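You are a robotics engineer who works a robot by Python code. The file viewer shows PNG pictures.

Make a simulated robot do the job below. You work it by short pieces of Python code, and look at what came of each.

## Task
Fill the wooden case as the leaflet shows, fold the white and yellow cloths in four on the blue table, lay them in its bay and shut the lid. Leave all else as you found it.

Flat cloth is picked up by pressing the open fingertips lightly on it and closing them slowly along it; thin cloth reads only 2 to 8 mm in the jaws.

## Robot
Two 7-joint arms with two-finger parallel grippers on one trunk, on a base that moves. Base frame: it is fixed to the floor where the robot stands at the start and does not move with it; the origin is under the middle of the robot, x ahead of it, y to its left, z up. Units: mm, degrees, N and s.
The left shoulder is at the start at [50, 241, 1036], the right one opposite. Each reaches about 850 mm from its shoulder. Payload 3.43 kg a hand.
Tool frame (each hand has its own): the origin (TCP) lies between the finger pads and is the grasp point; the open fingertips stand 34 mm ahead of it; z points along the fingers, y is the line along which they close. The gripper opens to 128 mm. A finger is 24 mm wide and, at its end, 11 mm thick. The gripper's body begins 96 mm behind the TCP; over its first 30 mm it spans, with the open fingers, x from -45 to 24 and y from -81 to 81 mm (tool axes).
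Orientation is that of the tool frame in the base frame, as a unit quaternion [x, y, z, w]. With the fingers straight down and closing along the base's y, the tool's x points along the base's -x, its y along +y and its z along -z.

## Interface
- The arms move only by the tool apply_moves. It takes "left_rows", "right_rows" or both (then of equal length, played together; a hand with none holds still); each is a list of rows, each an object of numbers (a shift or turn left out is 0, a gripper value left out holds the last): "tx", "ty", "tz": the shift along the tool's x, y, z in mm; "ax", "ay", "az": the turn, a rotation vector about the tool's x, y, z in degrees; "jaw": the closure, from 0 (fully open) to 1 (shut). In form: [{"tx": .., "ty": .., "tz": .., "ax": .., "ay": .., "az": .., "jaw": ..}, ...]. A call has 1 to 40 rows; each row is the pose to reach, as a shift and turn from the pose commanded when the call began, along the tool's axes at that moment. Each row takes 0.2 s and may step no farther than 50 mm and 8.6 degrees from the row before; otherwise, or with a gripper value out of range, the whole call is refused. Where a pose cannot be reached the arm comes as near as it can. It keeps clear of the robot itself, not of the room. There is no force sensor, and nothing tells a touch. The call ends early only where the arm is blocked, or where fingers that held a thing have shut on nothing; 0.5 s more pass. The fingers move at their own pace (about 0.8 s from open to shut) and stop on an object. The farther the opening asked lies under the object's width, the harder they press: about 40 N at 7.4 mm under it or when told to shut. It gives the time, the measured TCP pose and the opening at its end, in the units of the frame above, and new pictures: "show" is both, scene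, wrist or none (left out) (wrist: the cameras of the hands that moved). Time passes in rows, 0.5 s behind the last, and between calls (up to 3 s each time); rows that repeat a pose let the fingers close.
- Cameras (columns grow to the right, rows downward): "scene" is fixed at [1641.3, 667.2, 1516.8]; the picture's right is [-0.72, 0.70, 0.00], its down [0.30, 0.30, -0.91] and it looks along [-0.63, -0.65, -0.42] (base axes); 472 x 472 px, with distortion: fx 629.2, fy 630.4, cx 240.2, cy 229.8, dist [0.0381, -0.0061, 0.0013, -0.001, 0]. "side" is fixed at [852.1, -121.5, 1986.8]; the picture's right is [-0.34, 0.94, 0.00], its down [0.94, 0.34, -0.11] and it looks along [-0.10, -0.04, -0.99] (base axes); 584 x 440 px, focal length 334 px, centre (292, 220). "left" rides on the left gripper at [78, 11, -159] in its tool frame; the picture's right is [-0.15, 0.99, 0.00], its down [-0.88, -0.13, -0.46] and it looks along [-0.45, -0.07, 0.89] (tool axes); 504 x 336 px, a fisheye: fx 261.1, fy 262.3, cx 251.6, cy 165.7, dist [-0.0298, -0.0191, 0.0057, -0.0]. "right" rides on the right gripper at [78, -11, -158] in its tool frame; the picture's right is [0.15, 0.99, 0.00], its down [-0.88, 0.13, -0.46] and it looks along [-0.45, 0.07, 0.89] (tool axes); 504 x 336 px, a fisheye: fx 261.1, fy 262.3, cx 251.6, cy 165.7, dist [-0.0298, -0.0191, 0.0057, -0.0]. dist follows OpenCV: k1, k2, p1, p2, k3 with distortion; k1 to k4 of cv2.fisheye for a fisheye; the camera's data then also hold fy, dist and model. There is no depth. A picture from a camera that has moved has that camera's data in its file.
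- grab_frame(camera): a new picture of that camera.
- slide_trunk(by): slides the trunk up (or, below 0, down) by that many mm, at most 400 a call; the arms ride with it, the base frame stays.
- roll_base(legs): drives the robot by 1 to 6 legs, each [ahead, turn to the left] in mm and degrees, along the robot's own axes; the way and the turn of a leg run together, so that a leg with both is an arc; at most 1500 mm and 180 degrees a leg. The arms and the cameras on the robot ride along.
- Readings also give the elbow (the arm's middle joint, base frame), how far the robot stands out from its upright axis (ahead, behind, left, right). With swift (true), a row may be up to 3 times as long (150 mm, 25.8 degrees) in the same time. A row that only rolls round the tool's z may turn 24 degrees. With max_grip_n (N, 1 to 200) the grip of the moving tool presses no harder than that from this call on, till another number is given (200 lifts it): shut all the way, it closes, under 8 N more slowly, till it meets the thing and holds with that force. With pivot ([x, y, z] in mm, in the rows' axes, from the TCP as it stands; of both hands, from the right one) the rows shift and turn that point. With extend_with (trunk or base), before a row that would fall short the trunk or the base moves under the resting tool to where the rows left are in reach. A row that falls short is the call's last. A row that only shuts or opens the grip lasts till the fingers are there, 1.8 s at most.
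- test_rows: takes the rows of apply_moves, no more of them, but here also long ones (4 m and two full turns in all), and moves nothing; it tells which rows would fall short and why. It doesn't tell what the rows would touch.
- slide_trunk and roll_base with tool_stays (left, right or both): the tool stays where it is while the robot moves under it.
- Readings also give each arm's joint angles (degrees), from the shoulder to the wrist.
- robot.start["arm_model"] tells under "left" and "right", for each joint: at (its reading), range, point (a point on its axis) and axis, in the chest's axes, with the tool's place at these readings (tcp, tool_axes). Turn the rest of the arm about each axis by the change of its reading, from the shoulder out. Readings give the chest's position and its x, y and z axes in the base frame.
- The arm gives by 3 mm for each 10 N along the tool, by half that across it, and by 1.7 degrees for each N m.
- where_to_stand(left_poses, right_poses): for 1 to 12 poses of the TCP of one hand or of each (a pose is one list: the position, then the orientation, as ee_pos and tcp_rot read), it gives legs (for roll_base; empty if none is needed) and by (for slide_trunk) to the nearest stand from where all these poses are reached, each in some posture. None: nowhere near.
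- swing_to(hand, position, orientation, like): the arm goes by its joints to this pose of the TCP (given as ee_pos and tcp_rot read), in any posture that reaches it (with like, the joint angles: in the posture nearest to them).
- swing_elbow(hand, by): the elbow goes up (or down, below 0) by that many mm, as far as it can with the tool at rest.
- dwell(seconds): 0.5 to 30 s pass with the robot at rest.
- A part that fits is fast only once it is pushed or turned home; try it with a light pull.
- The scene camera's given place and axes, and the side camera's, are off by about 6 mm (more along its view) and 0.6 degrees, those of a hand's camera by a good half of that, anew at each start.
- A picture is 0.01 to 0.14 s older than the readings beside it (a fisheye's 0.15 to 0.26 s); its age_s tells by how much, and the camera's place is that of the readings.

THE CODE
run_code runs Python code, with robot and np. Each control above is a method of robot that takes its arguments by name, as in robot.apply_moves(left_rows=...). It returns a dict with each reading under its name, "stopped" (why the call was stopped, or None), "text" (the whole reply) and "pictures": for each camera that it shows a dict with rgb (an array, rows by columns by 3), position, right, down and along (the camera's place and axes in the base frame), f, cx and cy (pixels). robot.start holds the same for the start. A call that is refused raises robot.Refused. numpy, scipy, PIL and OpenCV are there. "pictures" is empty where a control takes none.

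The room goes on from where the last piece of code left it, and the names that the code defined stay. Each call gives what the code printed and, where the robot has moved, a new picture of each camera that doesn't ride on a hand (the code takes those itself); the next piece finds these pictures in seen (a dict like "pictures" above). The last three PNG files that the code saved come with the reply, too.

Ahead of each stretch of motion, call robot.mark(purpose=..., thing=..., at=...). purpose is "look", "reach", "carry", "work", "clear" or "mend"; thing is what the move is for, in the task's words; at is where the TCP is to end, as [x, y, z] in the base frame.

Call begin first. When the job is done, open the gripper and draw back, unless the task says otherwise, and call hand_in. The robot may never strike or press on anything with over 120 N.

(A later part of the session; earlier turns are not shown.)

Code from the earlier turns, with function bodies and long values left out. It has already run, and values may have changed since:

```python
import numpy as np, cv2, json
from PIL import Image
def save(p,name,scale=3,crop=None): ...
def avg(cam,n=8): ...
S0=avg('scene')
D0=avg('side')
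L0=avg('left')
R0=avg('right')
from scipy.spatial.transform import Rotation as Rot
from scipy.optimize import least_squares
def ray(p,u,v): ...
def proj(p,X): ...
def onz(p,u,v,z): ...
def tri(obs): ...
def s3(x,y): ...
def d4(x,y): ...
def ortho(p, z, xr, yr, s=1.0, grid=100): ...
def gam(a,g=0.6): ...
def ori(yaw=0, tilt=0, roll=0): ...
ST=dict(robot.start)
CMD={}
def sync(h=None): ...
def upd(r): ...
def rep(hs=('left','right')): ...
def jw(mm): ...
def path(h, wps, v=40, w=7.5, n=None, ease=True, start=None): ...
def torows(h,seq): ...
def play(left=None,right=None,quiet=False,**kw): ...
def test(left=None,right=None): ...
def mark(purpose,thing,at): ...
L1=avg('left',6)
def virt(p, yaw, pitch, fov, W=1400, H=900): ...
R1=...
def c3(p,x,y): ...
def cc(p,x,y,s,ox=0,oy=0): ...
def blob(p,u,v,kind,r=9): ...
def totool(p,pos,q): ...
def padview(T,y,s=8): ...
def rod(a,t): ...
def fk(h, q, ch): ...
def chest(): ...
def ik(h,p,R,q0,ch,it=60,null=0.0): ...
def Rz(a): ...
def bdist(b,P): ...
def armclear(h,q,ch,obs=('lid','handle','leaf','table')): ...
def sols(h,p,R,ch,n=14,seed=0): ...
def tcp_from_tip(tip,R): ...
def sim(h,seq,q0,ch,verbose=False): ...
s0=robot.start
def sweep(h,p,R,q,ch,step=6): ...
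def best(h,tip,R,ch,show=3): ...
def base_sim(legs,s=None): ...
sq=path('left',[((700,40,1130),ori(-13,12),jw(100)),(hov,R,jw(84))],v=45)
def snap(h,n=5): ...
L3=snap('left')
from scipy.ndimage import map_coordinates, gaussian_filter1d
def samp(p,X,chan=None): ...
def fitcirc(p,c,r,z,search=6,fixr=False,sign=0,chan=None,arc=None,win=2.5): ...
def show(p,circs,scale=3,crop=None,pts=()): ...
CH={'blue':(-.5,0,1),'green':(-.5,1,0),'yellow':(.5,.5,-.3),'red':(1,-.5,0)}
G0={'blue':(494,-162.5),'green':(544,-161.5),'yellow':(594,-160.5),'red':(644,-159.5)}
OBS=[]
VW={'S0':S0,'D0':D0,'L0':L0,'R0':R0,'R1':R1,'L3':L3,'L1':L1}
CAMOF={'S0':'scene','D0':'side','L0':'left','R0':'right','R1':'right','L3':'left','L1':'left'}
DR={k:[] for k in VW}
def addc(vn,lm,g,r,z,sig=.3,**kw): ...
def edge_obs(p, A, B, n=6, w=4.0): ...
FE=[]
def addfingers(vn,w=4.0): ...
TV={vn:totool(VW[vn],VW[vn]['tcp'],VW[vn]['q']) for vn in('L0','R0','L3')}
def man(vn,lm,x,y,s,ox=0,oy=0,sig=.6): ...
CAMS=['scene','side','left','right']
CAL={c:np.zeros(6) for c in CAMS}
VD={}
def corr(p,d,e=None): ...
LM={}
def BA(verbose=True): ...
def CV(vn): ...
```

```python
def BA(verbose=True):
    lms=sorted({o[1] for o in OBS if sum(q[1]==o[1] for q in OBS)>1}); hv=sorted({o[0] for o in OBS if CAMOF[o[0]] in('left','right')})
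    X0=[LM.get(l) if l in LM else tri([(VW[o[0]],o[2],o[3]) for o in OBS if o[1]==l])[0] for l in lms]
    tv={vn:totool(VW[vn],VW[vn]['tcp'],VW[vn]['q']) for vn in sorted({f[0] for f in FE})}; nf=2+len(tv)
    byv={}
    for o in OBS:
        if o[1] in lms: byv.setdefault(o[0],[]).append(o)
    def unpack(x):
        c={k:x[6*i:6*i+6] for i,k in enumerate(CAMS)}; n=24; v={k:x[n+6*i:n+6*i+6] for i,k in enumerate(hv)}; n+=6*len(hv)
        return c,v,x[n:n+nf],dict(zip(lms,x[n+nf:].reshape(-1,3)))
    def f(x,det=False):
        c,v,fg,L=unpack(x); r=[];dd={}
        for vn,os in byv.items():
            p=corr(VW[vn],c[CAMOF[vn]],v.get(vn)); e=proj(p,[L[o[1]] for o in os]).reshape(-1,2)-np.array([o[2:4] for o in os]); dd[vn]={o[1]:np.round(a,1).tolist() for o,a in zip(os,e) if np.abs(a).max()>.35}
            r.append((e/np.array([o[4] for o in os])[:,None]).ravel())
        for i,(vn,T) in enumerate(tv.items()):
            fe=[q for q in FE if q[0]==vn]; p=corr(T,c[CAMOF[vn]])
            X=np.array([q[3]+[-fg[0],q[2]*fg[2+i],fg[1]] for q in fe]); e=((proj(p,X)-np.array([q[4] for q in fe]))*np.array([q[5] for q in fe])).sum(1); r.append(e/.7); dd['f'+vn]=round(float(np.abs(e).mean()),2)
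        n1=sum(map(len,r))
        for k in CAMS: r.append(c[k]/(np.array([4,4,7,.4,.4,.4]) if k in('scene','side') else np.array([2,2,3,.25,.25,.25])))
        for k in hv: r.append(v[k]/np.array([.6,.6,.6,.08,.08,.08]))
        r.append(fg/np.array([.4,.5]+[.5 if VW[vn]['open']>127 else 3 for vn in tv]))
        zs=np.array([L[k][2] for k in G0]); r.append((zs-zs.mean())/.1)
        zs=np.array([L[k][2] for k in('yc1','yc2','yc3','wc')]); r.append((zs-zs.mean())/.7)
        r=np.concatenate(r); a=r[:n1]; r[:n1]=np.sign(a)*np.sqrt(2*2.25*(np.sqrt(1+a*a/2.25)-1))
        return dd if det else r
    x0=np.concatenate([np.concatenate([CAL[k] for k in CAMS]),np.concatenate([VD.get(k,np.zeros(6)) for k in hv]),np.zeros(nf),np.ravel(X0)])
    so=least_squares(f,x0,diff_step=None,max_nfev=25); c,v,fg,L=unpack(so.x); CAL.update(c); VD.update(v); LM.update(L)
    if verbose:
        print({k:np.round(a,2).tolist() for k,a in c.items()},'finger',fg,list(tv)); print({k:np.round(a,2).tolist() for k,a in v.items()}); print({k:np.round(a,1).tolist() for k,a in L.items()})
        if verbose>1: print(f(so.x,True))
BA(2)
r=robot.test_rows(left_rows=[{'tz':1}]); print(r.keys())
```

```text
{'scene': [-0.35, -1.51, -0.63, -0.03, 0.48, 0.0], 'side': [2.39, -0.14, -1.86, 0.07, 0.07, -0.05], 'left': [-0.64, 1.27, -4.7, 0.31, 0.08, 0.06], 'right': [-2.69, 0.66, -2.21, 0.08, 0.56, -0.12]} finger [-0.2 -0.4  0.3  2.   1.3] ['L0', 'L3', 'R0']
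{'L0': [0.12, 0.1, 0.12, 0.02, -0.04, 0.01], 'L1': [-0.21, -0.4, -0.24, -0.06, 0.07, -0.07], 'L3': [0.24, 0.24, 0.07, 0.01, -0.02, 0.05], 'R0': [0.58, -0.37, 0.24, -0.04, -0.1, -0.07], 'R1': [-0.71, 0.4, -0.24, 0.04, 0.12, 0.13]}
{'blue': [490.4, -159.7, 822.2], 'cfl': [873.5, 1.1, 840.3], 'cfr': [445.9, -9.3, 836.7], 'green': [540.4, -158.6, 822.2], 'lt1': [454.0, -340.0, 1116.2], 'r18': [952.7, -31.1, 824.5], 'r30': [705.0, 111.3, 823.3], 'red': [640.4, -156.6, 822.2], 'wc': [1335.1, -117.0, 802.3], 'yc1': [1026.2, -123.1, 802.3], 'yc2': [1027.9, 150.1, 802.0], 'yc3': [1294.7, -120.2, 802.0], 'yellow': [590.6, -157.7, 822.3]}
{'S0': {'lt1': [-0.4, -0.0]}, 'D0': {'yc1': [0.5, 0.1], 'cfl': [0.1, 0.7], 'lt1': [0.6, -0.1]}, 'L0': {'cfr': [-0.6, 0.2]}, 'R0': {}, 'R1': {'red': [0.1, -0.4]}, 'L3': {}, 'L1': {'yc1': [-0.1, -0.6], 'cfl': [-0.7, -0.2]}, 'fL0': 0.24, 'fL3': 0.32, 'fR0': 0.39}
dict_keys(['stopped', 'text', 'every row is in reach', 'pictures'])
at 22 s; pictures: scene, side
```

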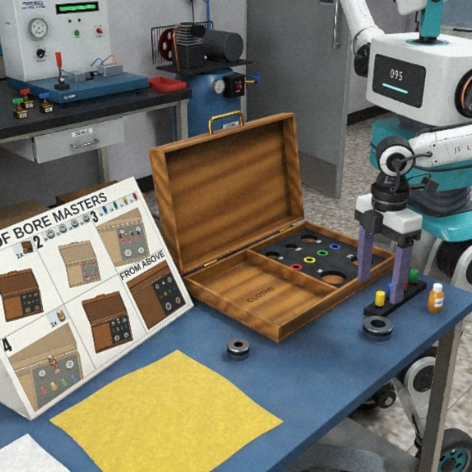

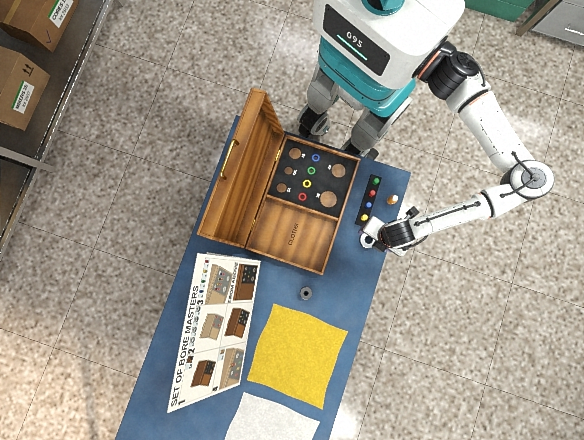

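```python
l3=CV('L3'); sc=CV('S0'); l0=CV('L0'); sd=CV('D0'); r0=CV('R0')
f=fitcirc(l3,LM['r30'],29,823.3,search=0,chan=(1,.3,-.5)); print('ring OD',f['c'],f['r'])
# pocket: floor edge (brown) on near side = top rim, on far side = bottom rim
def pocket(p,g,r,zt=822.2):
    c=np.array(g,float); d=p['position'][:2]-c; a=np.degrees(np.arctan2(d[1],d[0]))
    th=np.radians(np.arange(0,360,5.)); U=np.stack([np.cos(th),np.sin(th),0*th],1); px=np.linalg.norm(p['position']-[*c,zt])/p['f']
    c0=np.array([*c,zt]); c0[:2]+=d/(p['position'][2]-zt)*6
    rs=np.arange(1,r+9,px*.1); s=samp(p,c0+U[:,None]*rs[None,:,None]); b=s[...,0]-s[...,2]*.8
    g_=gaussian_filter1d(np.nan_to_num(b[:,:-14]-b[:,14:]),3,axis=1); k=g_.argmax(1); E=c0+U*rs[7:-7][k][:,None]
    return [(p,e) for e in E]
def fitpocket(Es,g,r,zt=822.2,dep=None):
    def f(x):
        o=[]
        for p,e in Es:
            d=e-p['position']; eb=p['position']+d*(zt-x[3]-p['position'][2])/d[2]
            o.append(max(np.linalg.norm(e[:2]-x[:2]),np.linalg.norm(eb[:2]-x[:2]))-x[2])
        return np.array(o+[(x[3]-(dep or 12))*(5 if dep else .01)])
    so=least_squares(f,[*g,r,12],loss='cauchy',f_scale=.4); return so.x,np.median(np.abs(f(so.x)))
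PG={'h30':((618,-65),30),'h24':((506,-67),26),'h18':((503,-236),22),'hoil':((570,-236),14),'h12':((638,-234),18)}
for k,(g,r) in PG.items():
    for nm,p in(('L3',l3),('L0',l0),('D0',sd),('S0',sc),('R0',r0)):
        if nm=='S0' and k in('hoil','h12'): continue
        if nm=='R0' and k=='h24': continue
        if nm=='L0' and k=='h18': continue
        print(k,nm,*fitpocket(pocket(p,g,r),g,r))
cs=[((705,111.3,z),29) for z in(823.3,800)]
Image.fromarray(show(sc,cs,12,(350,270,460,350))).save('a.png')
```

```text
ring OD [704.8 111.6 823.3] 28.163719144178714
h30 L3 [615.9 -66.5  29.4  10.5] 0.14608750010725302
h30 L0 [614.4 -67.1  29.3   8.5] 0.21837369538495466
h30 D0 [615.8 -66.8  30.3  13.7] 0.25144224596264664
h30 S0 [617.6 -66.4  26.2   8.4] 0.7103520982256413
h30 R0 [614.2 -66.6  29.7  10. ] 0.3791585745266559
h24 L3 [506.5 -66.8  25.3  10.4] 0.15929901230732924
h24 L0 [504.8 -67.6  25.2   8. ] 0.12531823896541994
h24 D0 [507.  -67.2  24.9   4.4] 0.3688692785264891
h24 S0 [509.2 -66.2  22.7   7.6] 0.39934779752023886
h18 L3 [ 499.7 -233.5   19.7    8.9] 0.4178272867416588
h18 D0 [ 499.2 -235.1   22.1   11.9] 0.20309231142045192
h18 S0 [ 505.5 -230.6   15.9    4.1] 0.5332413157007476
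h18 R0 [ 498.1 -236.2   21.4    9.6] 0.21987723303920603
hoil L3 [ 566.9 -235.4   14.4   10.9] 0.37490637274364325
hoil L0 [ 564.5 -234.4   12.4    2.6] 0.2235299634684509
hoil D0 [ 567.8 -235.4   14.     4.6] 0.19376743794658502
hoil R0 [ 564.3 -236.9   13.     5.2] 0.18156694650076766
h12 L3 [ 633.5 -235.3   15.9    8.7] 0.3690065238392002
h12 L0 [ 632.  -236.9   16.2    6.1] 0.3037787877781941
h12 D0 [ 633.9 -237.6   18.    15.1] 0.24597549813069008
h12 R0 [ 633.1 -238.1   17.7   10.3] 0.3549746036326198
at 22 s; pictures: a.png
```

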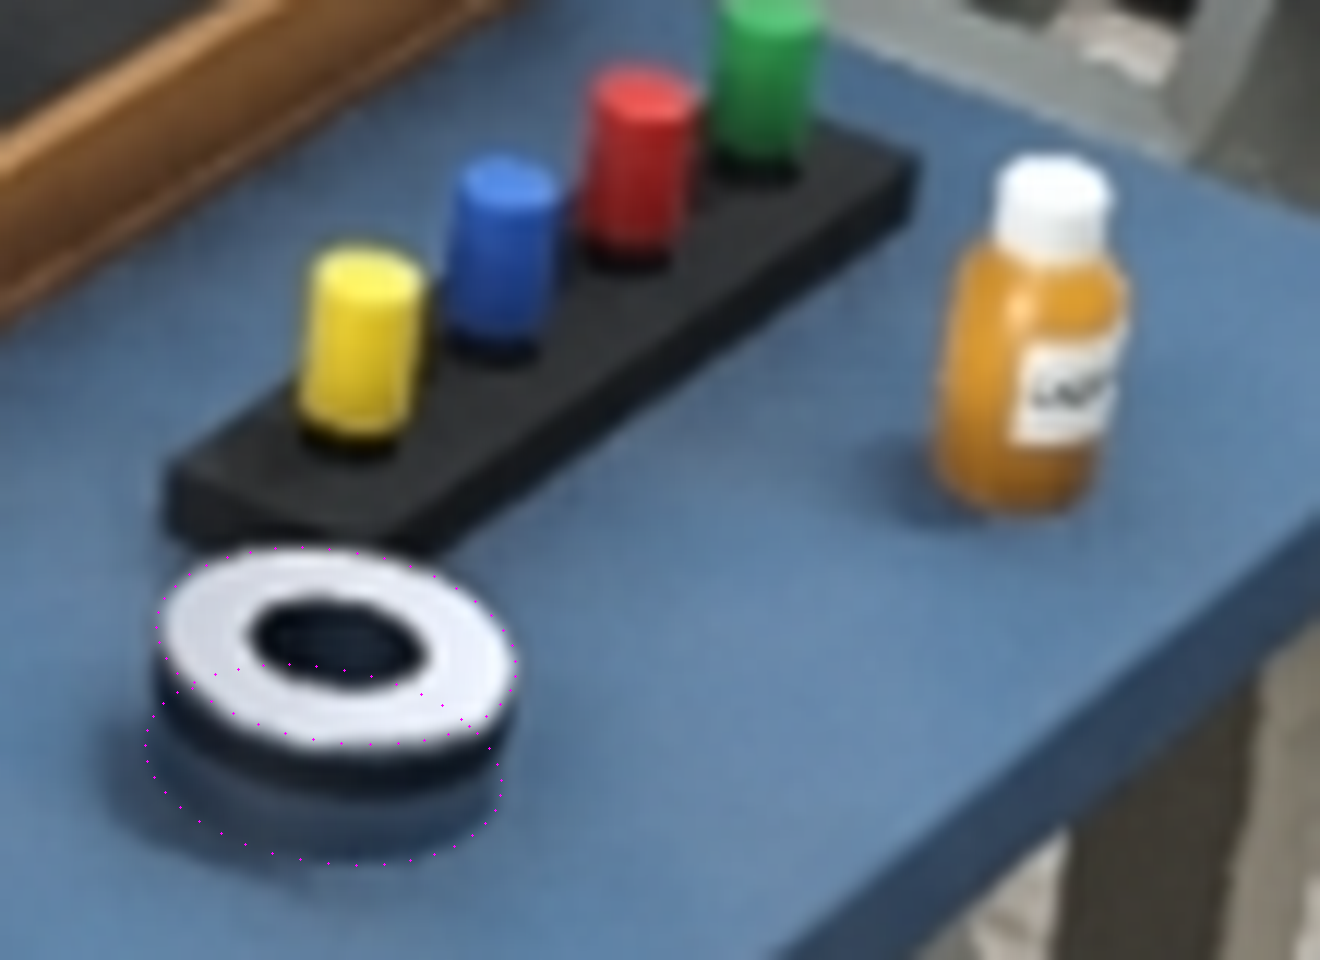

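```python
def hold(h,jaw,n=1): return [(CMD[h][0],CMD[h][1],jaw)]*n
def last(sq): return sq[-1]
R=ori(-15,0); g=np.array([705,111.4,848.])
sq=path('left',[(g+[0,0,35],R,jw(78)),(g,R,jw(74))],v=35)
sq+=[(g,R,jw(48))]
play(left=sq)
L4=snap('left',3); save(L4,'a.png',2)
```

```text
t 23.9 stopped None base [156.4, -99.1, -22.1] chest [159.0, -101.8, 1201.3]
  left [705.  111.3 847.2] err [ 0.  -0.1 -0.8] rot err [ 0.   0.  -0.2] open 57.3 J [97.4, 68.5, -121.3, 99.2, 88.8, -65.6, 37.2] elb [523.0, 315.0, 1208.0]
at 24 s; pictures: scene, side, a.png
```

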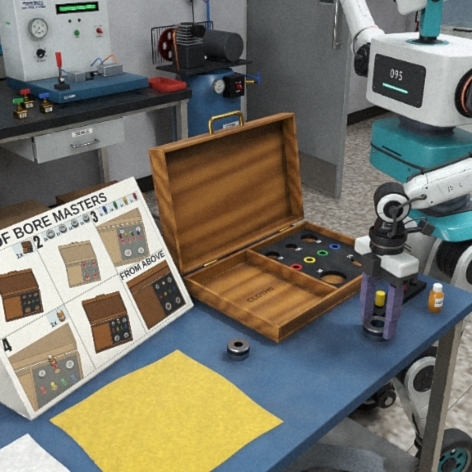

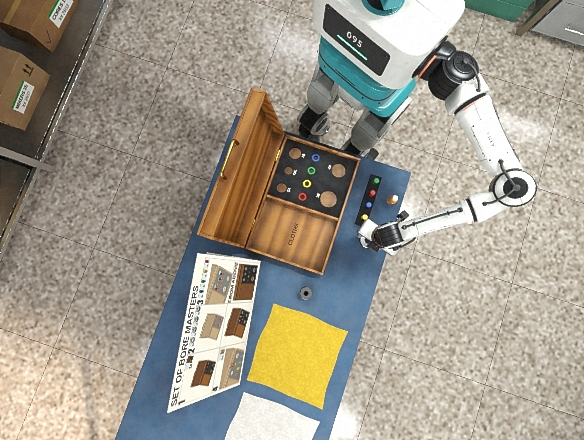

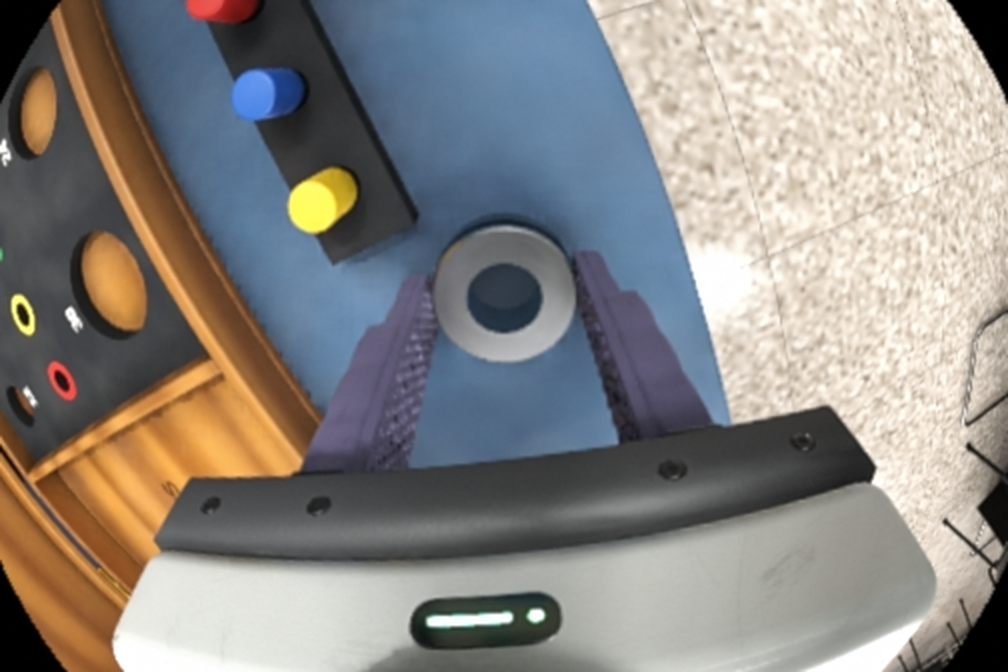

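```python
def reg(name,p,h=None): VW[name]=p; CAMOF[name]=p.get('hand',h); DR[name]=[]
reg('L4',L4)
f=fitcirc(CV('L4'),(705,111),15,823.3,search=3,chan=(-1,-1,-1)); print('in hand',f['c']-L4['tcp'],f['r'])
mark('carry','ring 30',(616,-66.5,858))
sq=path('left',[((705,109,890),),((690,70,918),),((630,-42,912),),((616,-66.5,884),)],v=40)
play(left=sq)
L5=snap('left'); reg('L5',L5); save(L5,'a.png',3)
```

```text
in hand [  0.4  -0.3 -23.9] 14.732646431896164
t 26.0 stopped None base [156.4, -99.1, -22.1] chest [159.2, -101.9, 1202.0]
  left [615.6 -67.7 883.5] err [-0.4 -1.2 -0.5] rot err [ 0.1 -0.  -0.1] open 57.3 J [99.0, 45.6, -116.9, 112.7, 87.9, -68.8, 72.9] elb [585.9, 211.0, 1229.0]
at 26 s; pictures: scene, side, a.png
```

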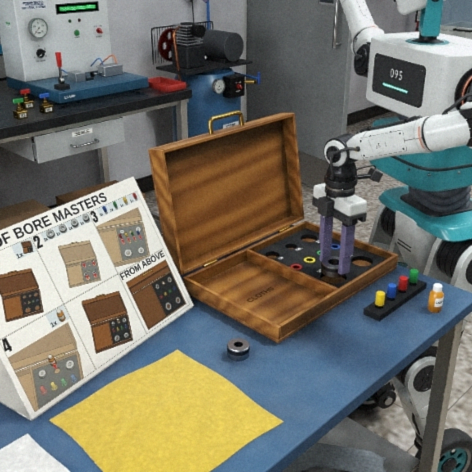

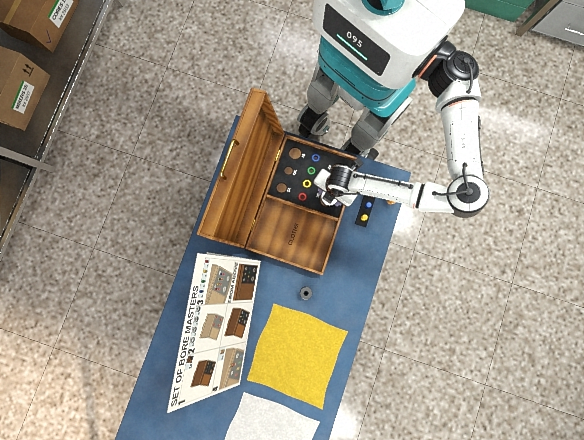

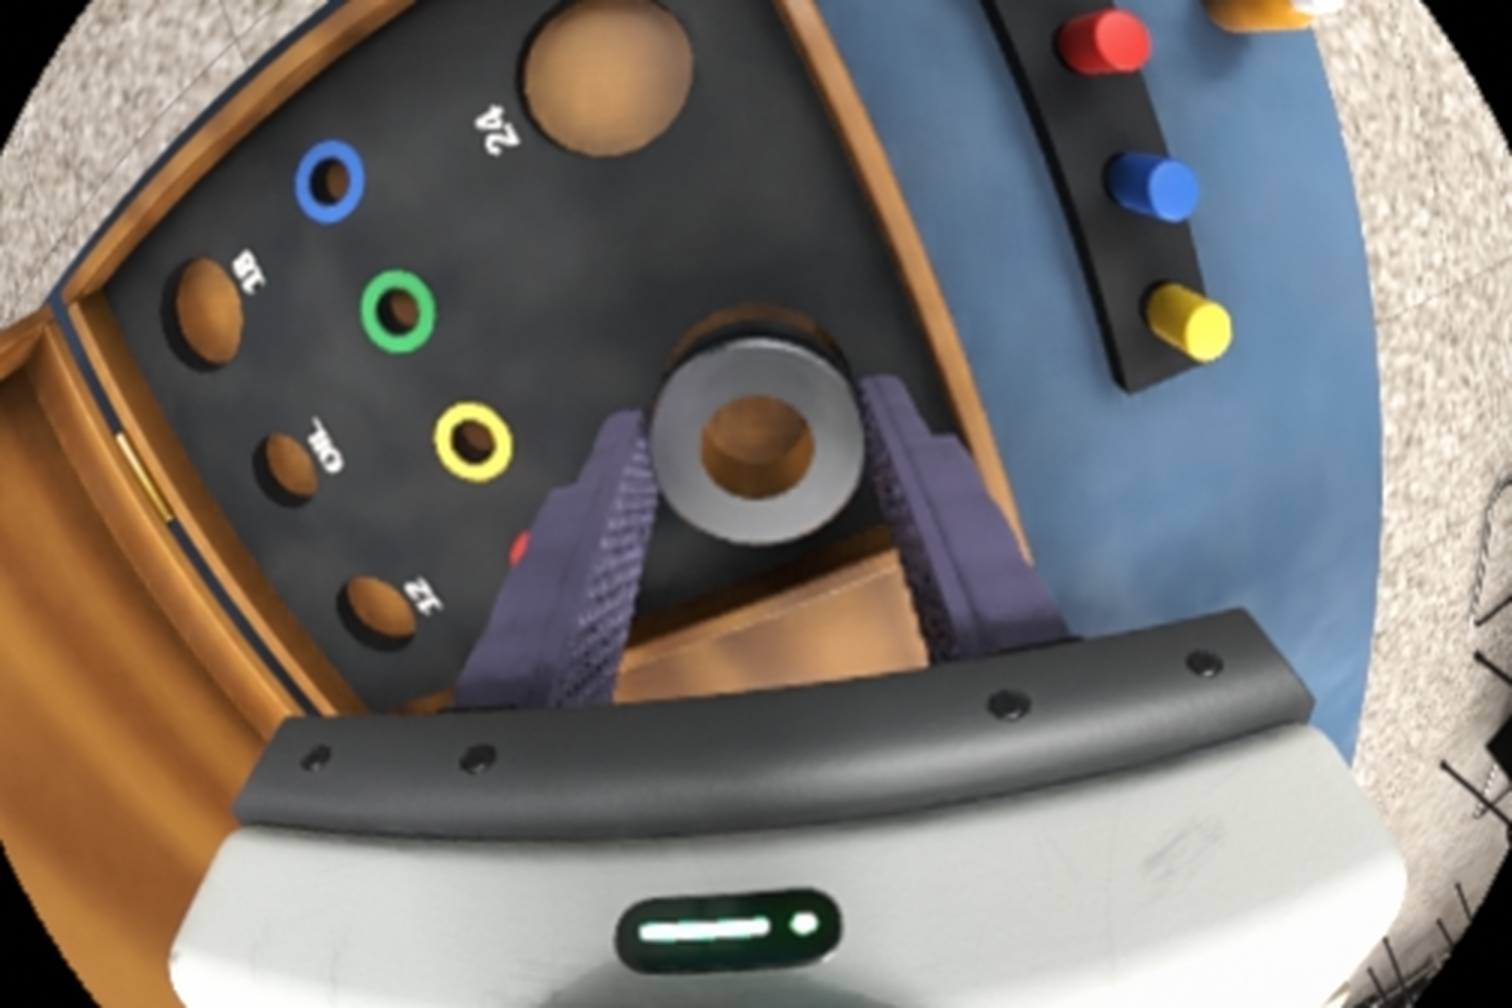

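```python
L5=snap('left'); reg('L5',L5)
np.set_printoptions(precision=2,suppress=True)
for p in(L0,L3,L4,L5): print(totool(p,p['tcp'],p['q'])['position'],p['position'])
np.set_printoptions(precision=1,suppress=True)
def addc2(vn,lm,g,r,z,sig=.25,**kw):
    p=CV(vn); f=fitcirc(p,g,r,z,**kw)
    if f is None: print(vn,lm,'fail'); return
    print(vn,lm,f['c'],round(f['r'],1),round(f['res'],2),f['n'])
    OBS[:]=[o for o in OBS if not(o[0]==vn and o[1]==lm)]
    OBS.append((vn,lm,f['uv'][0],f['uv'][1],sig)); DR.setdefault(vn,[]).append((f['c'],f['r'])); return f
for k in('blue','green','yellow'): addc2('L5',k,LM[k],13.5,822,search=3,chan=CH[k])
for k in('yellow','red'): addc2('L4',k,LM[k],13.5,822,search=3,chan=CH[k])
addc2('L4','r30',LM['r30'],14.7,823.3,search=3,chan=(-1,-1,-1),sig=.4)
PL={'pb':((594,68),(0,1,.5)),'py':((639,69),(0,1,1)),'pr':((549,67),(1,1,1)),'pg':((504,66),(1,1,1))}
for vn,ks in(('L0',['pb','py','pr','pg']),('L3',['pb','py']),('L4',['pb','py']),('L5',['pb','py','pr']),('S0',['pb','py','pr','pg'])):
    for k in ks: addc2(vn,k,PL[k][0],9.5,845,search=5,sig=.6,win=1.5)
Image.fromarray(show(CV('L5'),DR['L5'],8,(330,0,450,140))).save('a.png')
Image.fromarray(show(CV('L4'),DR['L4'],8,(80,0,220,140))).save('b.png')
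Image.fromarray(show(CV('L0'),DR['L0'],12,(280,110,360,230))).save('c.png')
```

```text
[  77.98   11.62 -158.73] [ 292.2  -28.3 1342.2]
[  78.08   11.73 -158.55] [ 636.1  139.8 1092.6]
[  78.15   11.55 -158.7 ] [ 632.6  142.9 1005.9]
[  77.92   11.88 -158.76] [ 543.4  -36.3 1042.3]
L5 blue [ 491.5 -160.   822. ] 13.4 0.08 72
L5 green [ 541.3 -159.   822. ] 13.4 0.05 72
L5 yellow [ 591.2 -158.1  822. ] 13.6 0.1 72
L4 yellow [ 590.5 -159.1  822. ] 13.8 0.23 72
L4 red [ 640.7 -157.9  822. ] 14.0 0.35 72
L4 r30 [705.4 111.  823.3] 14.7 0.08 72
L0 pb [594.6  69.6 845. ] 9.0 0.24 72
L0 py [639.2  71.  845. ] 9.6 0.23 70
L0 pr [549.4  68.9 845. ] 9.3 0.24 72
L0 pg [504.3  67.9 845. ] 9.1 0.21 72
L3 pb [593.3  68.6 845. ] 8.8 0.16 70
L3 py [638.6  69.4 845. ] 9.1 0.11 69
L4 pb [593.2  67.9 845. ] 8.7 0.16 71
L4 py [639.   68.6 845. ] 9.0 0.1 68
L5 pb [594.7  69.5 845. ] 8.7 0.1 72
L5 py [639.7  70.5 845. ] 8.9 0.1 70
L5 pr [549.4  69.  845. ] 8.7 0.09 72
S0 pb [588.1  66.8 845. ] 8.5 0.45 72
S0 py [633.4  67.5 845. ] 9.0 0.25 64
S0 pr [543.3  66.4 845. ] 9.3 0.24 69
S0 pg [499.3  64.9 845. ] 9.0 0.46 70
at 26 s; pictures: a.png, b.png, c.png
```

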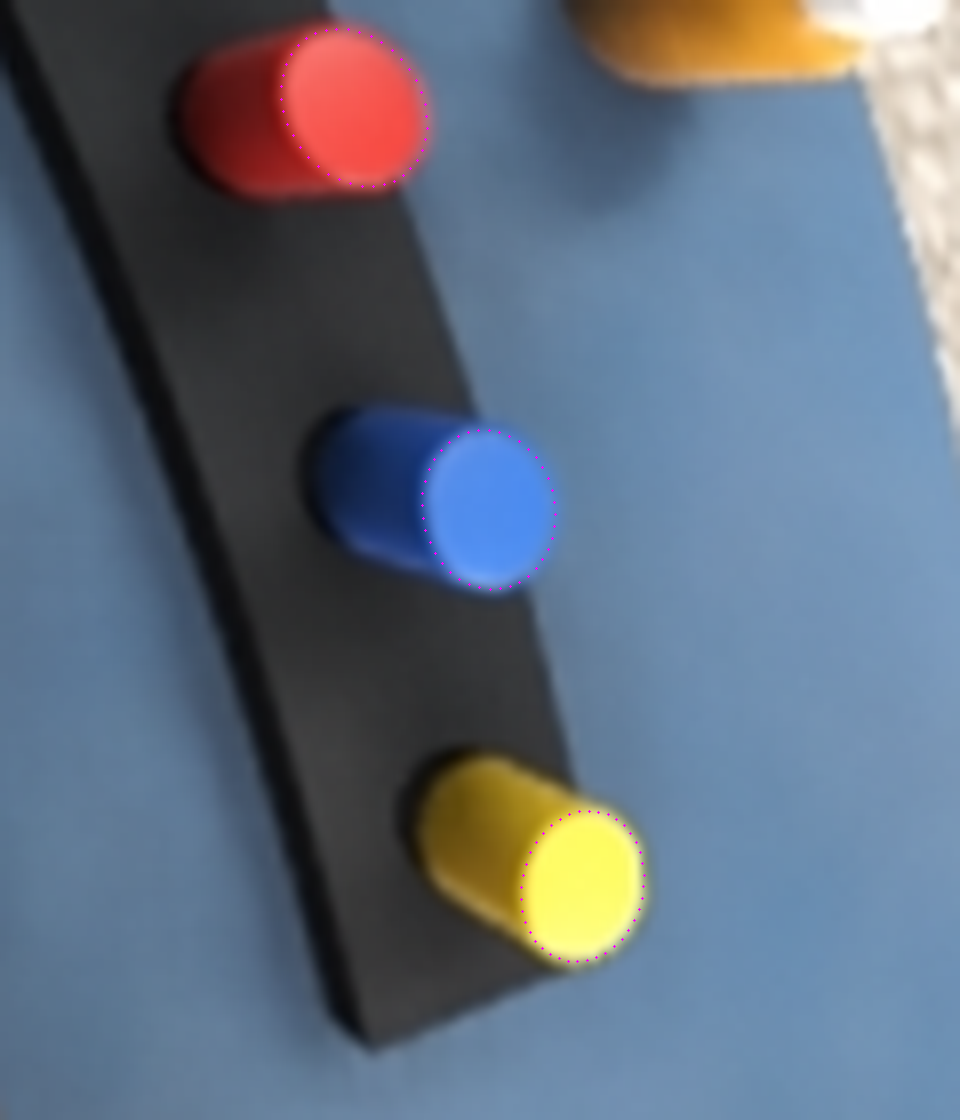

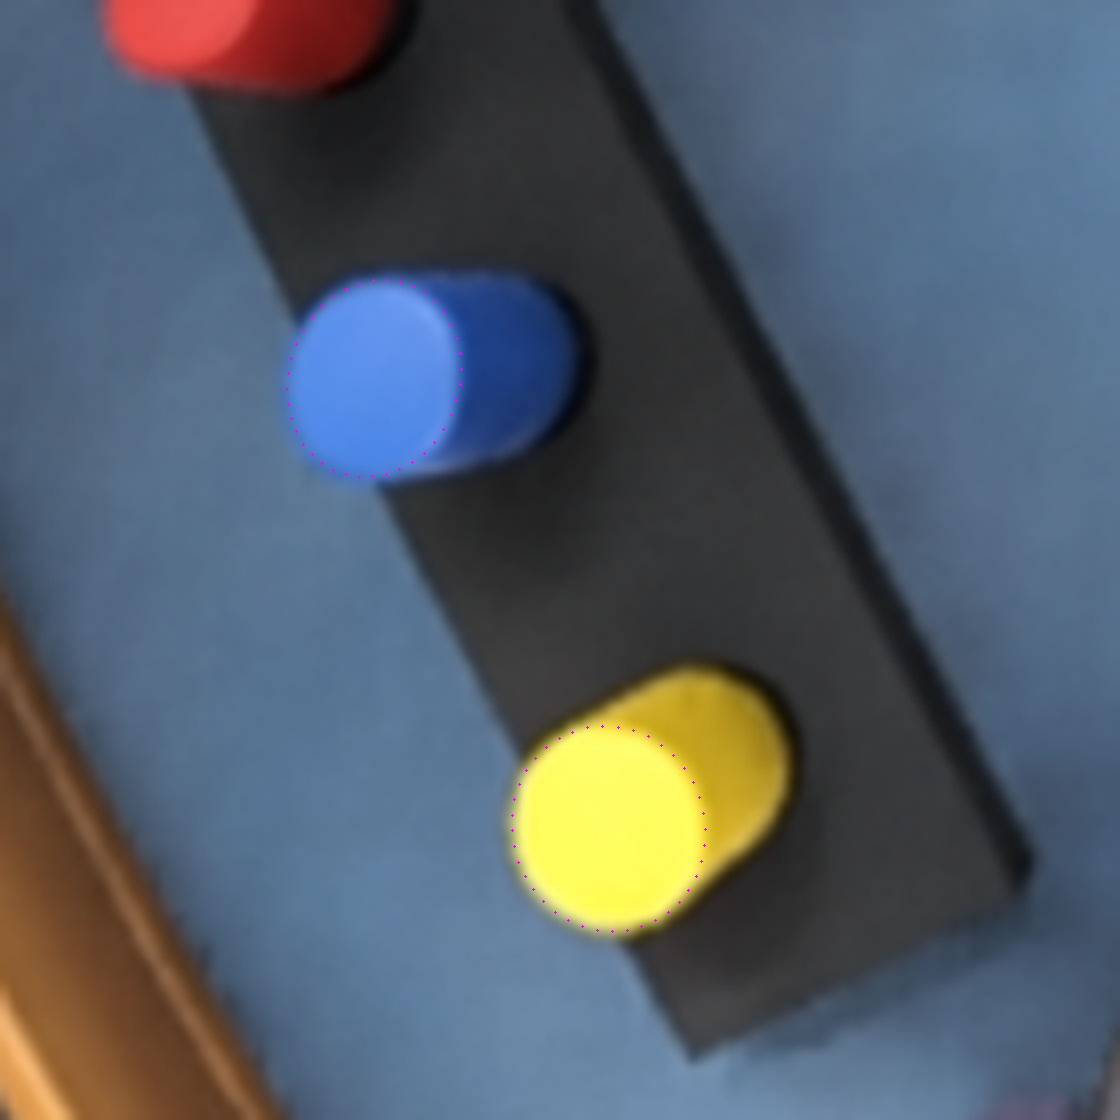

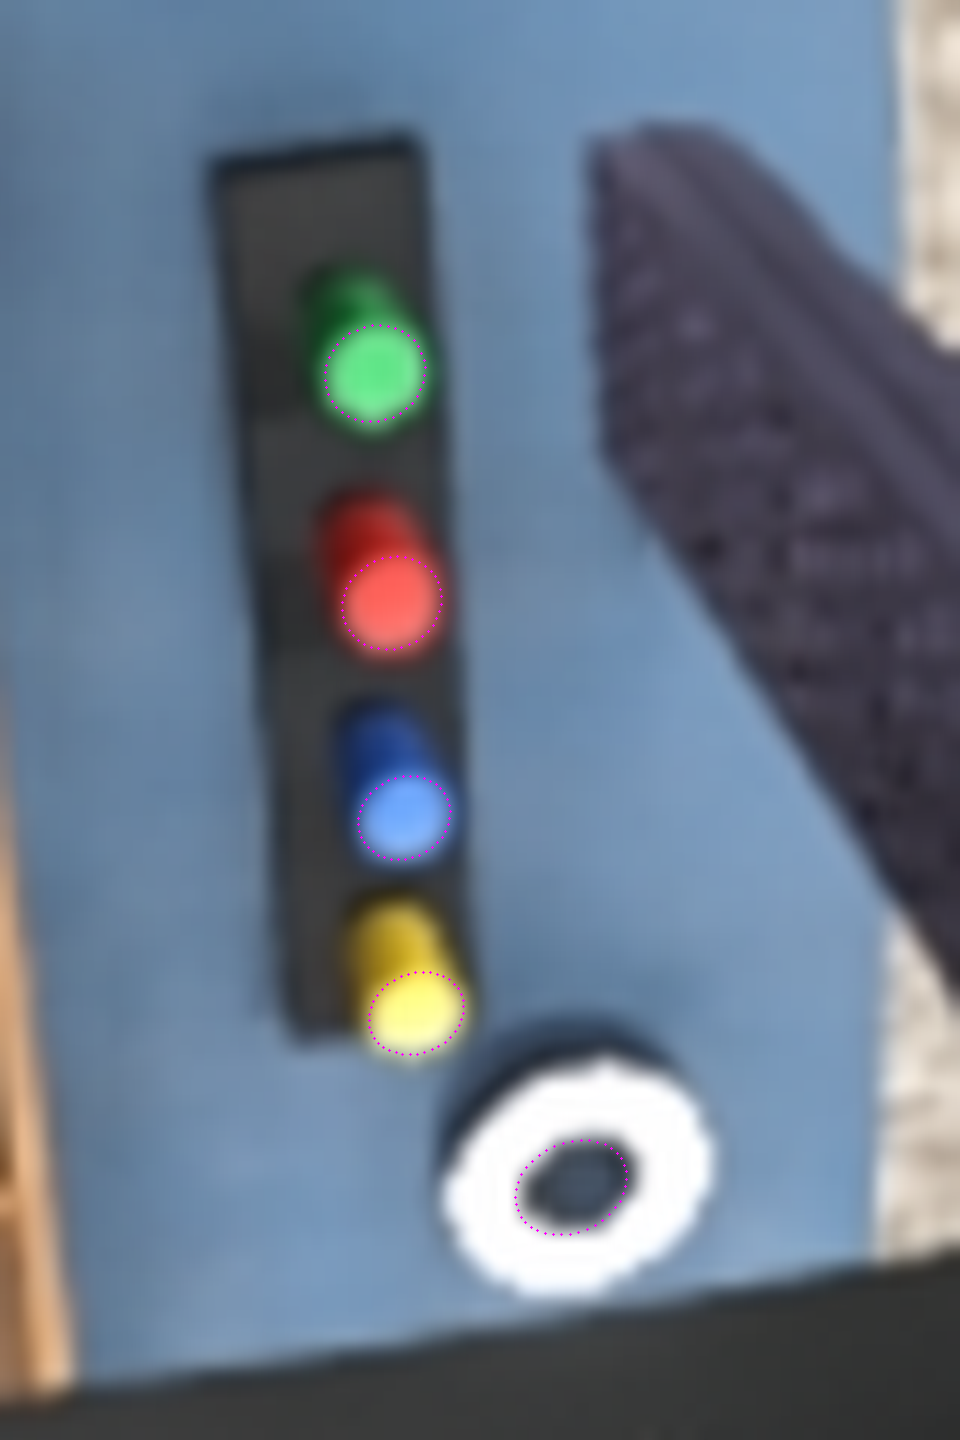

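```python
addfingers('L4'); addfingers('L5')
BA(2)
zt=np.mean([LM[k][2] for k in G0])
for k,(g,r) in PG.items():
    for vn in('L3','L4','L5'):
        if vn=='L5' and k in('h30',): continue
        if vn=='L4' and k not in('h30','h24'): continue
        print(k,vn,*fitpocket(pocket(CV(vn),np.array(g)-[2,0],r,zt),np.array(g)-[2,0],r,zt))
p=CV('L5')
print('pocket arc',{k:v for k,v in fitcirc(p,(616,-66.5),29.5,zt,search=2,fixr=True,chan=(1,0,-.8),arc=(125,215)).items() if k!='E'})
f=fitcirc(p,(616,-67.5),14.7,L5['tcp'][2]-23.9,search=3,chan=(.3,-.5,-1)); print('ring in hand',f['c'],f['r'],f['c']-L5['tcp'])
```

```text
{'scene': [-0.12, -0.73, -0.09, -0.02, 0.47, -0.0], 'side': [2.46, 0.1, -1.62, 0.06, 0.07, -0.08], 'left': [-0.86, 1.38, -5.16, 0.31, 0.18, 0.14], 'right': [-2.71, 0.58, -2.14, 0.07, 0.57, -0.12]} finger [-0.2 -0.4  0.4  2.1  0.6  0.1  1.2] ['L0', 'L3', 'L4', 'L5', 'R0']
{'L0': [0.21, -0.1, 0.07, -0.01, -0.04, -0.01], 'L1': [-0.16, -0.56, -0.2, -0.08, 0.06, -0.1], 'L3': [0.4, 0.13, 0.12, -0.0, -0.03, 0.07], 'L4': [0.04, 0.2, -0.22, 0.03, -0.0, 0.02], 'L5': [-0.36, 0.28, 0.2, 0.02, 0.02, -0.01], 'R0': [0.61, -0.38, 0.24, -0.04, -0.11, -0.07], 'R1': [-0.71, 0.39, -0.25, 0.04, 0.12, 0.13]}
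{'blue': [490.8, -159.5, 822.0], 'cfl': [873.8, 1.4, 840.0], 'cfr': [446.2, -9.2, 836.5], 'green': [540.7, -158.5, 822.0], 'lt1': [454.4, -339.9, 1115.9], 'pb': [593.8, 69.4, 847.5], 'pg': [503.9, 67.5, 847.3], 'pr': [548.8, 68.8, 847.5], 'py': [638.7, 70.2, 847.6], 'r18': [953.0, -30.7, 824.2], 'r30': [705.5, 111.5, 823.3], 'red': [640.7, -156.6, 822.0], 'wc': [1335.2, -116.3, 802.2], 'yc1': [1026.5, -122.6, 802.2], 'yc2': [1028.2, 150.5, 801.9], 'yc3': [1294.8, -119.5, 802.0], 'yellow': [590.7, -157.6, 822.0]}
{'S0': {'lt1': [-0.4, -0.1]}, 'D0': {'yc1': [0.6, 0.1], 'cfl': [0.1, 0.7], 'lt1': [0.6, -0.1]}, 'L0': {'cfr': [-0.7, 0.2]}, 'R0': {}, 'R1': {'red': [0.1, -0.4]}, 'L3': {}, 'L1': {'yc1': [-0.1, -0.6], 'cfl': [-0.8, -0.2]}, 'L5': {}, 'L4': {}, 'fL0': 0.3, 'fL3': 0.24, 'fL4': 0.91, 'fL5': 0.99, 'fR0': 0.39}
h30 L3 [616.2 -66.6  29.5  10.6] 0.12636772155505938
h30 L4 [616.3 -66.4  29.2  10.6] 0.1456750875135029
h24 L3 [506.7 -66.7  25.3  10.5] 0.1486640932064489
h24 L4 [507.1 -66.7  25.   10.7] 0.2719249067731191
h24 L5 [506.5 -67.1  25.6  10.1] 0.1272585834407316
h18 L3 [ 499.9 -233.4   19.9    9.4] 0.45102488746961455
h18 L5 [ 499.6 -234.    21.     9.4] 0.1502958029766468
hoil L3 [ 567.4 -234.8   14.    10.3] 0.3409224235033008
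hoil L5 [ 566.9 -235.    14.5   10.2] 0.12714998493753882
h12 L3 [ 633.8 -235.3   16.     8.9] 0.31661400906508597
h12 L5 [ 633.4 -236.4   17.     9.5] 0.15361703609181276
pocket arc {'c': array([615.5, -67.1, 822. ]), 'r': 29.5, 'res': 0.11104191877952019, 'uv': array([251.8, 132.4]), 'n': 48}
ring in hand [616.  -67.5 859.6] 14.777088429025657 [  0.4   0.2 -23.9]
at 26 s; pictures: none, as the robot has not moved
```

```python
sq=path('left',[((615.8,-66.4,873),),((615.8,-66.4,858.3),)],v=7,ease=False)
play(left=sq)
L6=snap('left',3); reg('L6',L6)
f=fitcirc(CV('L6'),(616,-67),14.7,L6['tcp'][2]-23.9,search=3,chan=(.3,-.5,-1)); print('ring in hand',f['c'],f['r'],f['c']-L6['tcp'])
save(L6,'a.png',2)
```

```text
t 27.0 stopped None base [156.4, -99.1, -22.1] chest [159.2, -101.9, 1202.0]
  left [615.6 -67.  858.2] err [-0.2 -0.6 -0.1] rot err [ 0.1 -0.  -0.2] open 57.3 J [95.8, 44.8, -117.8, 111.3, 85.0, -66.5, 73.4] elb [589.0, 206.0, 1216.0]
ring in hand [616.3 -67.3 834.3] 14.74497144800748 [  0.7  -0.3 -23.9]
at 27 s; pictures: scene, side, a.png
```

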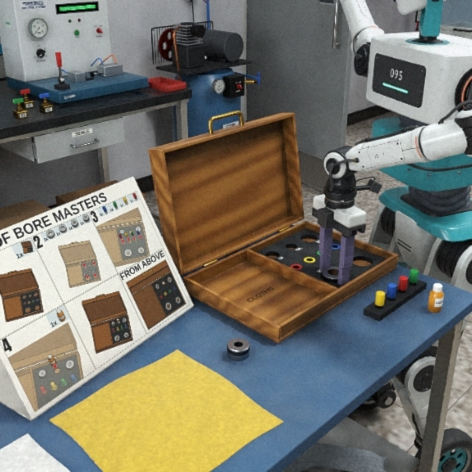

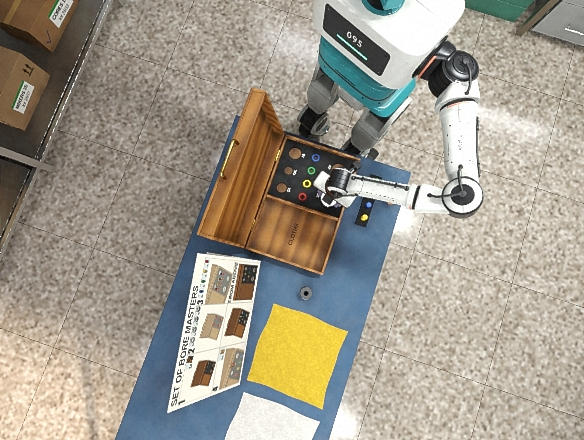

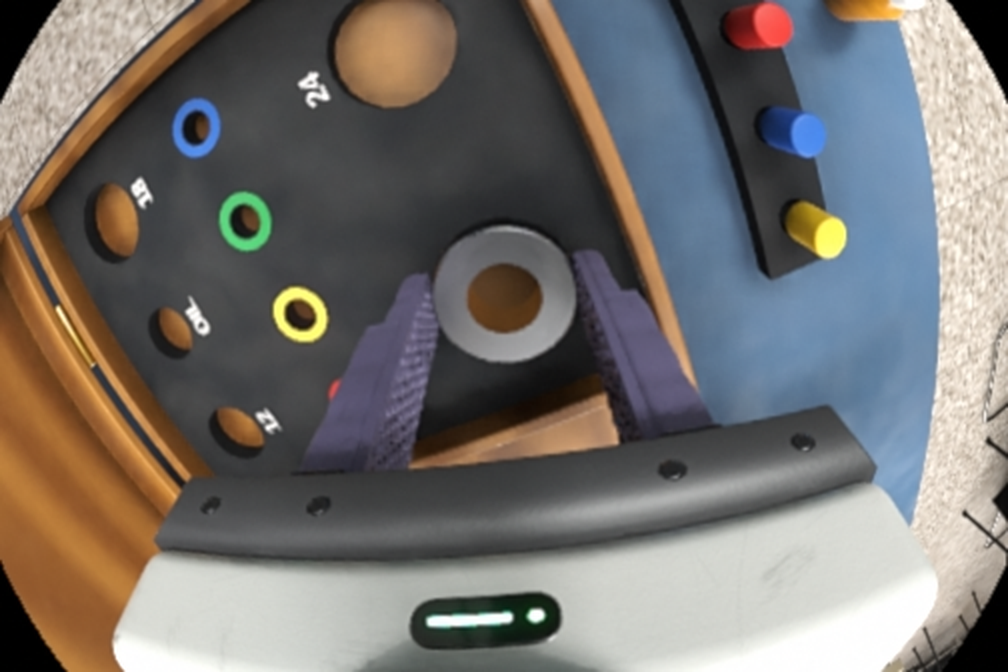

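```python
mark('clear','ring 30',(616,-66,900))
R18=ori(-12,22)
def tipgrasp(c,R,zlow,dx=0.):
    # TCP such that the pad centre line meets the vertical axis through c, lowest pad corner at zlow
    z=R.apply([0,0,1]); x=R.apply([1,0,0]); zt=zlow+12*abs(x[2])
    tip=np.array([c[0],c[1],zt]); hz=np.array([z[0],z[1],0]); n=np.linalg.norm(hz)
    if n>1e-6: tip+=hz/n*dx
    return tip-34*z
g18=tipgrasp(LM['r18'],R18,811.5,4); print(g18)
hov=g18+[-12,3,55]
p0=CMD['left'][0]
play(left=hold('left',jw(68)),quiet=True)
mark('reach','ring 18',g18)
sq=path('left',[(p0+[0,0,35],None,jw(68)),((690,-60,925),ori(-14,5),jw(66)),(hov,R18,jw(62))],v=45)
o=sim('left',sq,ST['left_joint angles'],chest()); print(o[-1]); 
print(sim('left',[(g18,R18,0)],o[-1][0],chest()))
play(left=sq)
L7=snap('left'); reg('L7',L7); save(L7,'a.png',2)
Image.fromarray(ortho(CV('L5'),838,(430,700),(-320,20),3,20)).save('b.png')
```

```text
[944.4 -28.9 847.5]
(array([  90.3,   34.8, -110. ,   51.7,   91.6,  -55.1,   30. ]), np.float64(0.019063546153046774), np.float64(0.0020288944678750554), array([ 602.7,  152.6, 1196.4]), (184, 'body', 'table'))
[(array([  82.5,   28.5, -108.4,   38.6,   94.3,  -50.6,   23.5]), np.float64(0.009519124366025344), np.float64(0.0010394439006867356), array([ 603.3,  119.9, 1158.9]), (129, 'body', 'table'))]
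t 30.3 stopped None base [156.4, -99.1, -22.1] chest [158.9, -101.9, 1200.6]
  left [932.4 -26.2 901.9] err [-0.  -0.3 -0.6] rot err [ 0.2  0.1 -0. ] open 62.3 J [89.7, 34.8, -108.6, 51.4, 90.5, -55.9, 30.0] elb [603.0, 152.0, 1193.0]
at 30 s; pictures: scene, side, a.png, b.png
```

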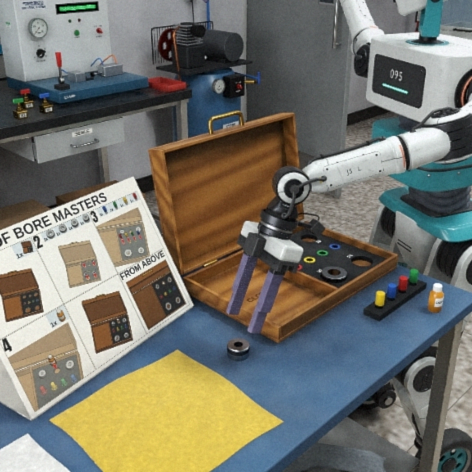

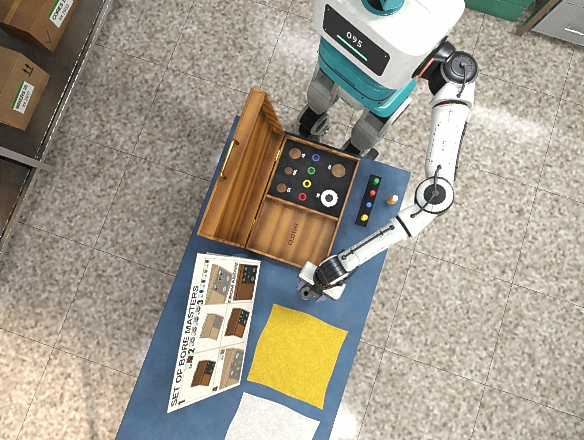

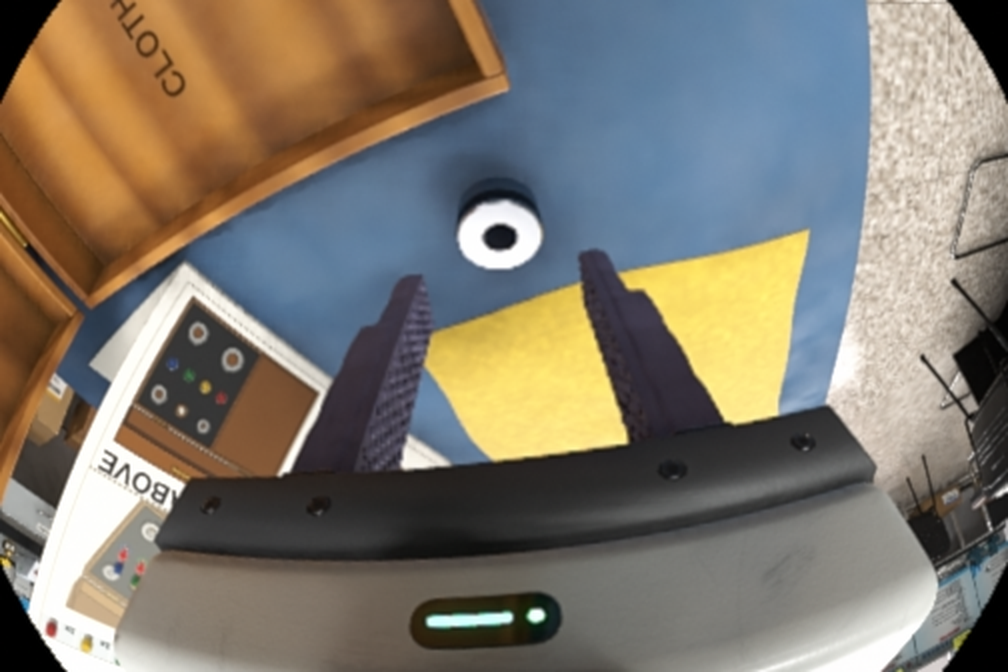

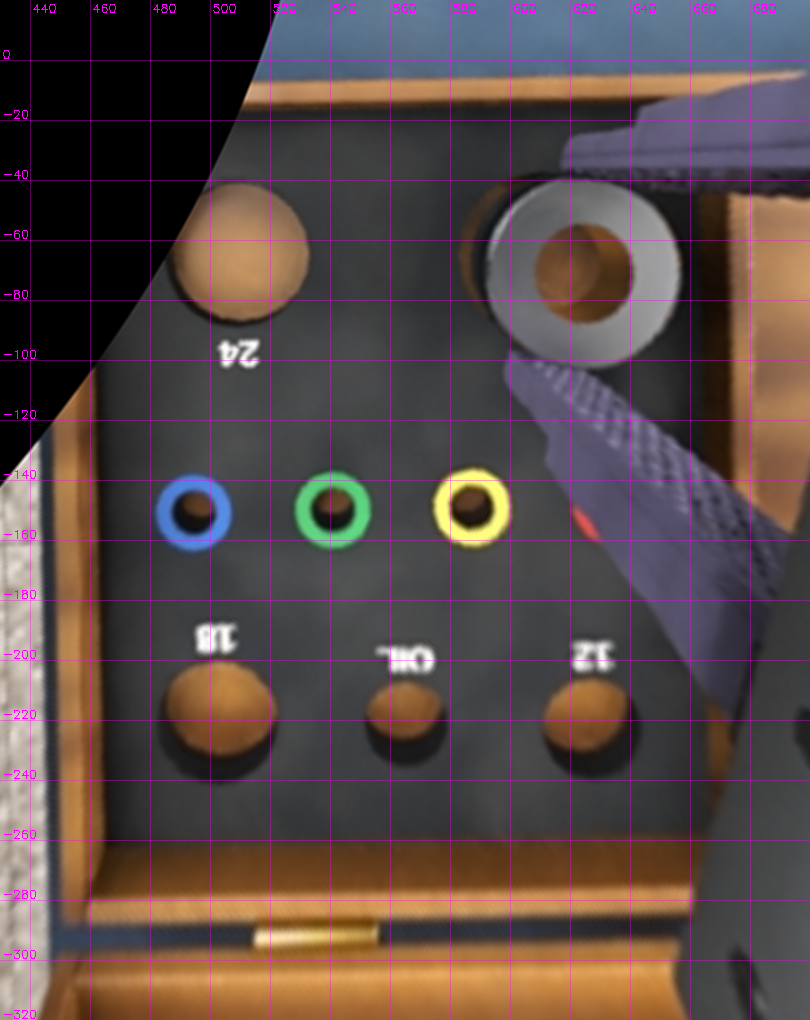

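```python
addc2('L7','r18',LM['r18'],8.5,824,search=4,chan=(-1,-1,-1),sig=.3)
f=fitcirc(CV('L7'),LM['r18'],21,824,search=4,chan=(1,1,1)); print(f['c'],f['r'])
man('L7','yc2',809,230,2); man('L7','cfl',508,89,2)
BA(1)
print(fitcirc(CV('L7'),LM['r18'],21,823.7,search=4,chan=(1,1,1))['c'])
```

```text
L7 r18 [955.1 -31.4 824. ] 8.3 0.13 72
[955.  -31.4 824. ] 20.52273731385406
{'scene': [-1.57, -0.99, -2.43, 0.0, 0.5, 0.06], 'side': [2.31, -0.16, -4.09, 0.04, 0.04, -0.03], 'left': [-0.84, 1.23, -5.62, 0.25, 0.18, 0.1], 'right': [-2.56, 0.52, -2.22, 0.03, 0.53, -0.09]} finger [-0.2 -0.5  0.5  2.1  0.6  0.2  1.3] ['L0', 'L3', 'L4', 'L5', 'R0']
{'L0': [0.15, -0.14, 0.04, -0.02, -0.03, -0.01], 'L1': [-0.08, -0.57, -0.1, -0.08, 0.03, -0.11], 'L3': [0.51, 0.13, 0.17, -0.01, -0.04, 0.07], 'L4': [0.21, 0.15, -0.21, 0.03, -0.01, 0.03], 'L5': [-0.2, 0.13, 0.24, 0.01, 0.01, -0.01], 'L7': [-0.48, 0.3, -0.19, 0.01, 0.04, 0.01], 'R0': [0.6, -0.37, 0.25, -0.04, -0.11, -0.07], 'R1': [-0.73, 0.35, -0.24, 0.04, 0.11, 0.12]}
{'blue': [490.9, -159.8, 822.4], 'cfl': [875.5, 0.1, 840.9], 'cfr': [446.3, -9.3, 836.7], 'green': [540.9, -158.8, 822.4], 'lt1': [453.9, -340.4, 1116.6], 'pb': [593.8, 69.3, 847.7], 'pg': [503.9, 67.4, 847.3], 'pr': [548.9, 68.7, 847.6], 'py': [638.8, 70.1, 847.7], 'r18': [953.9, -30.9, 824.6], 'r30': [705.8, 111.4, 823.2], 'red': [640.9, -156.9, 822.4], 'wc': [1336.7, -117.2, 803.0], 'yc1': [1027.5, -123.1, 803.0], 'yc2': [1030.0, 150.3, 802.8], 'yc3': [1296.3, -120.3, 802.8], 'yellow': [590.9, -157.9, 822.4]}
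[954.5 -31.1 823.7]
at 30 s; pictures: none, as the robot has not moved
```

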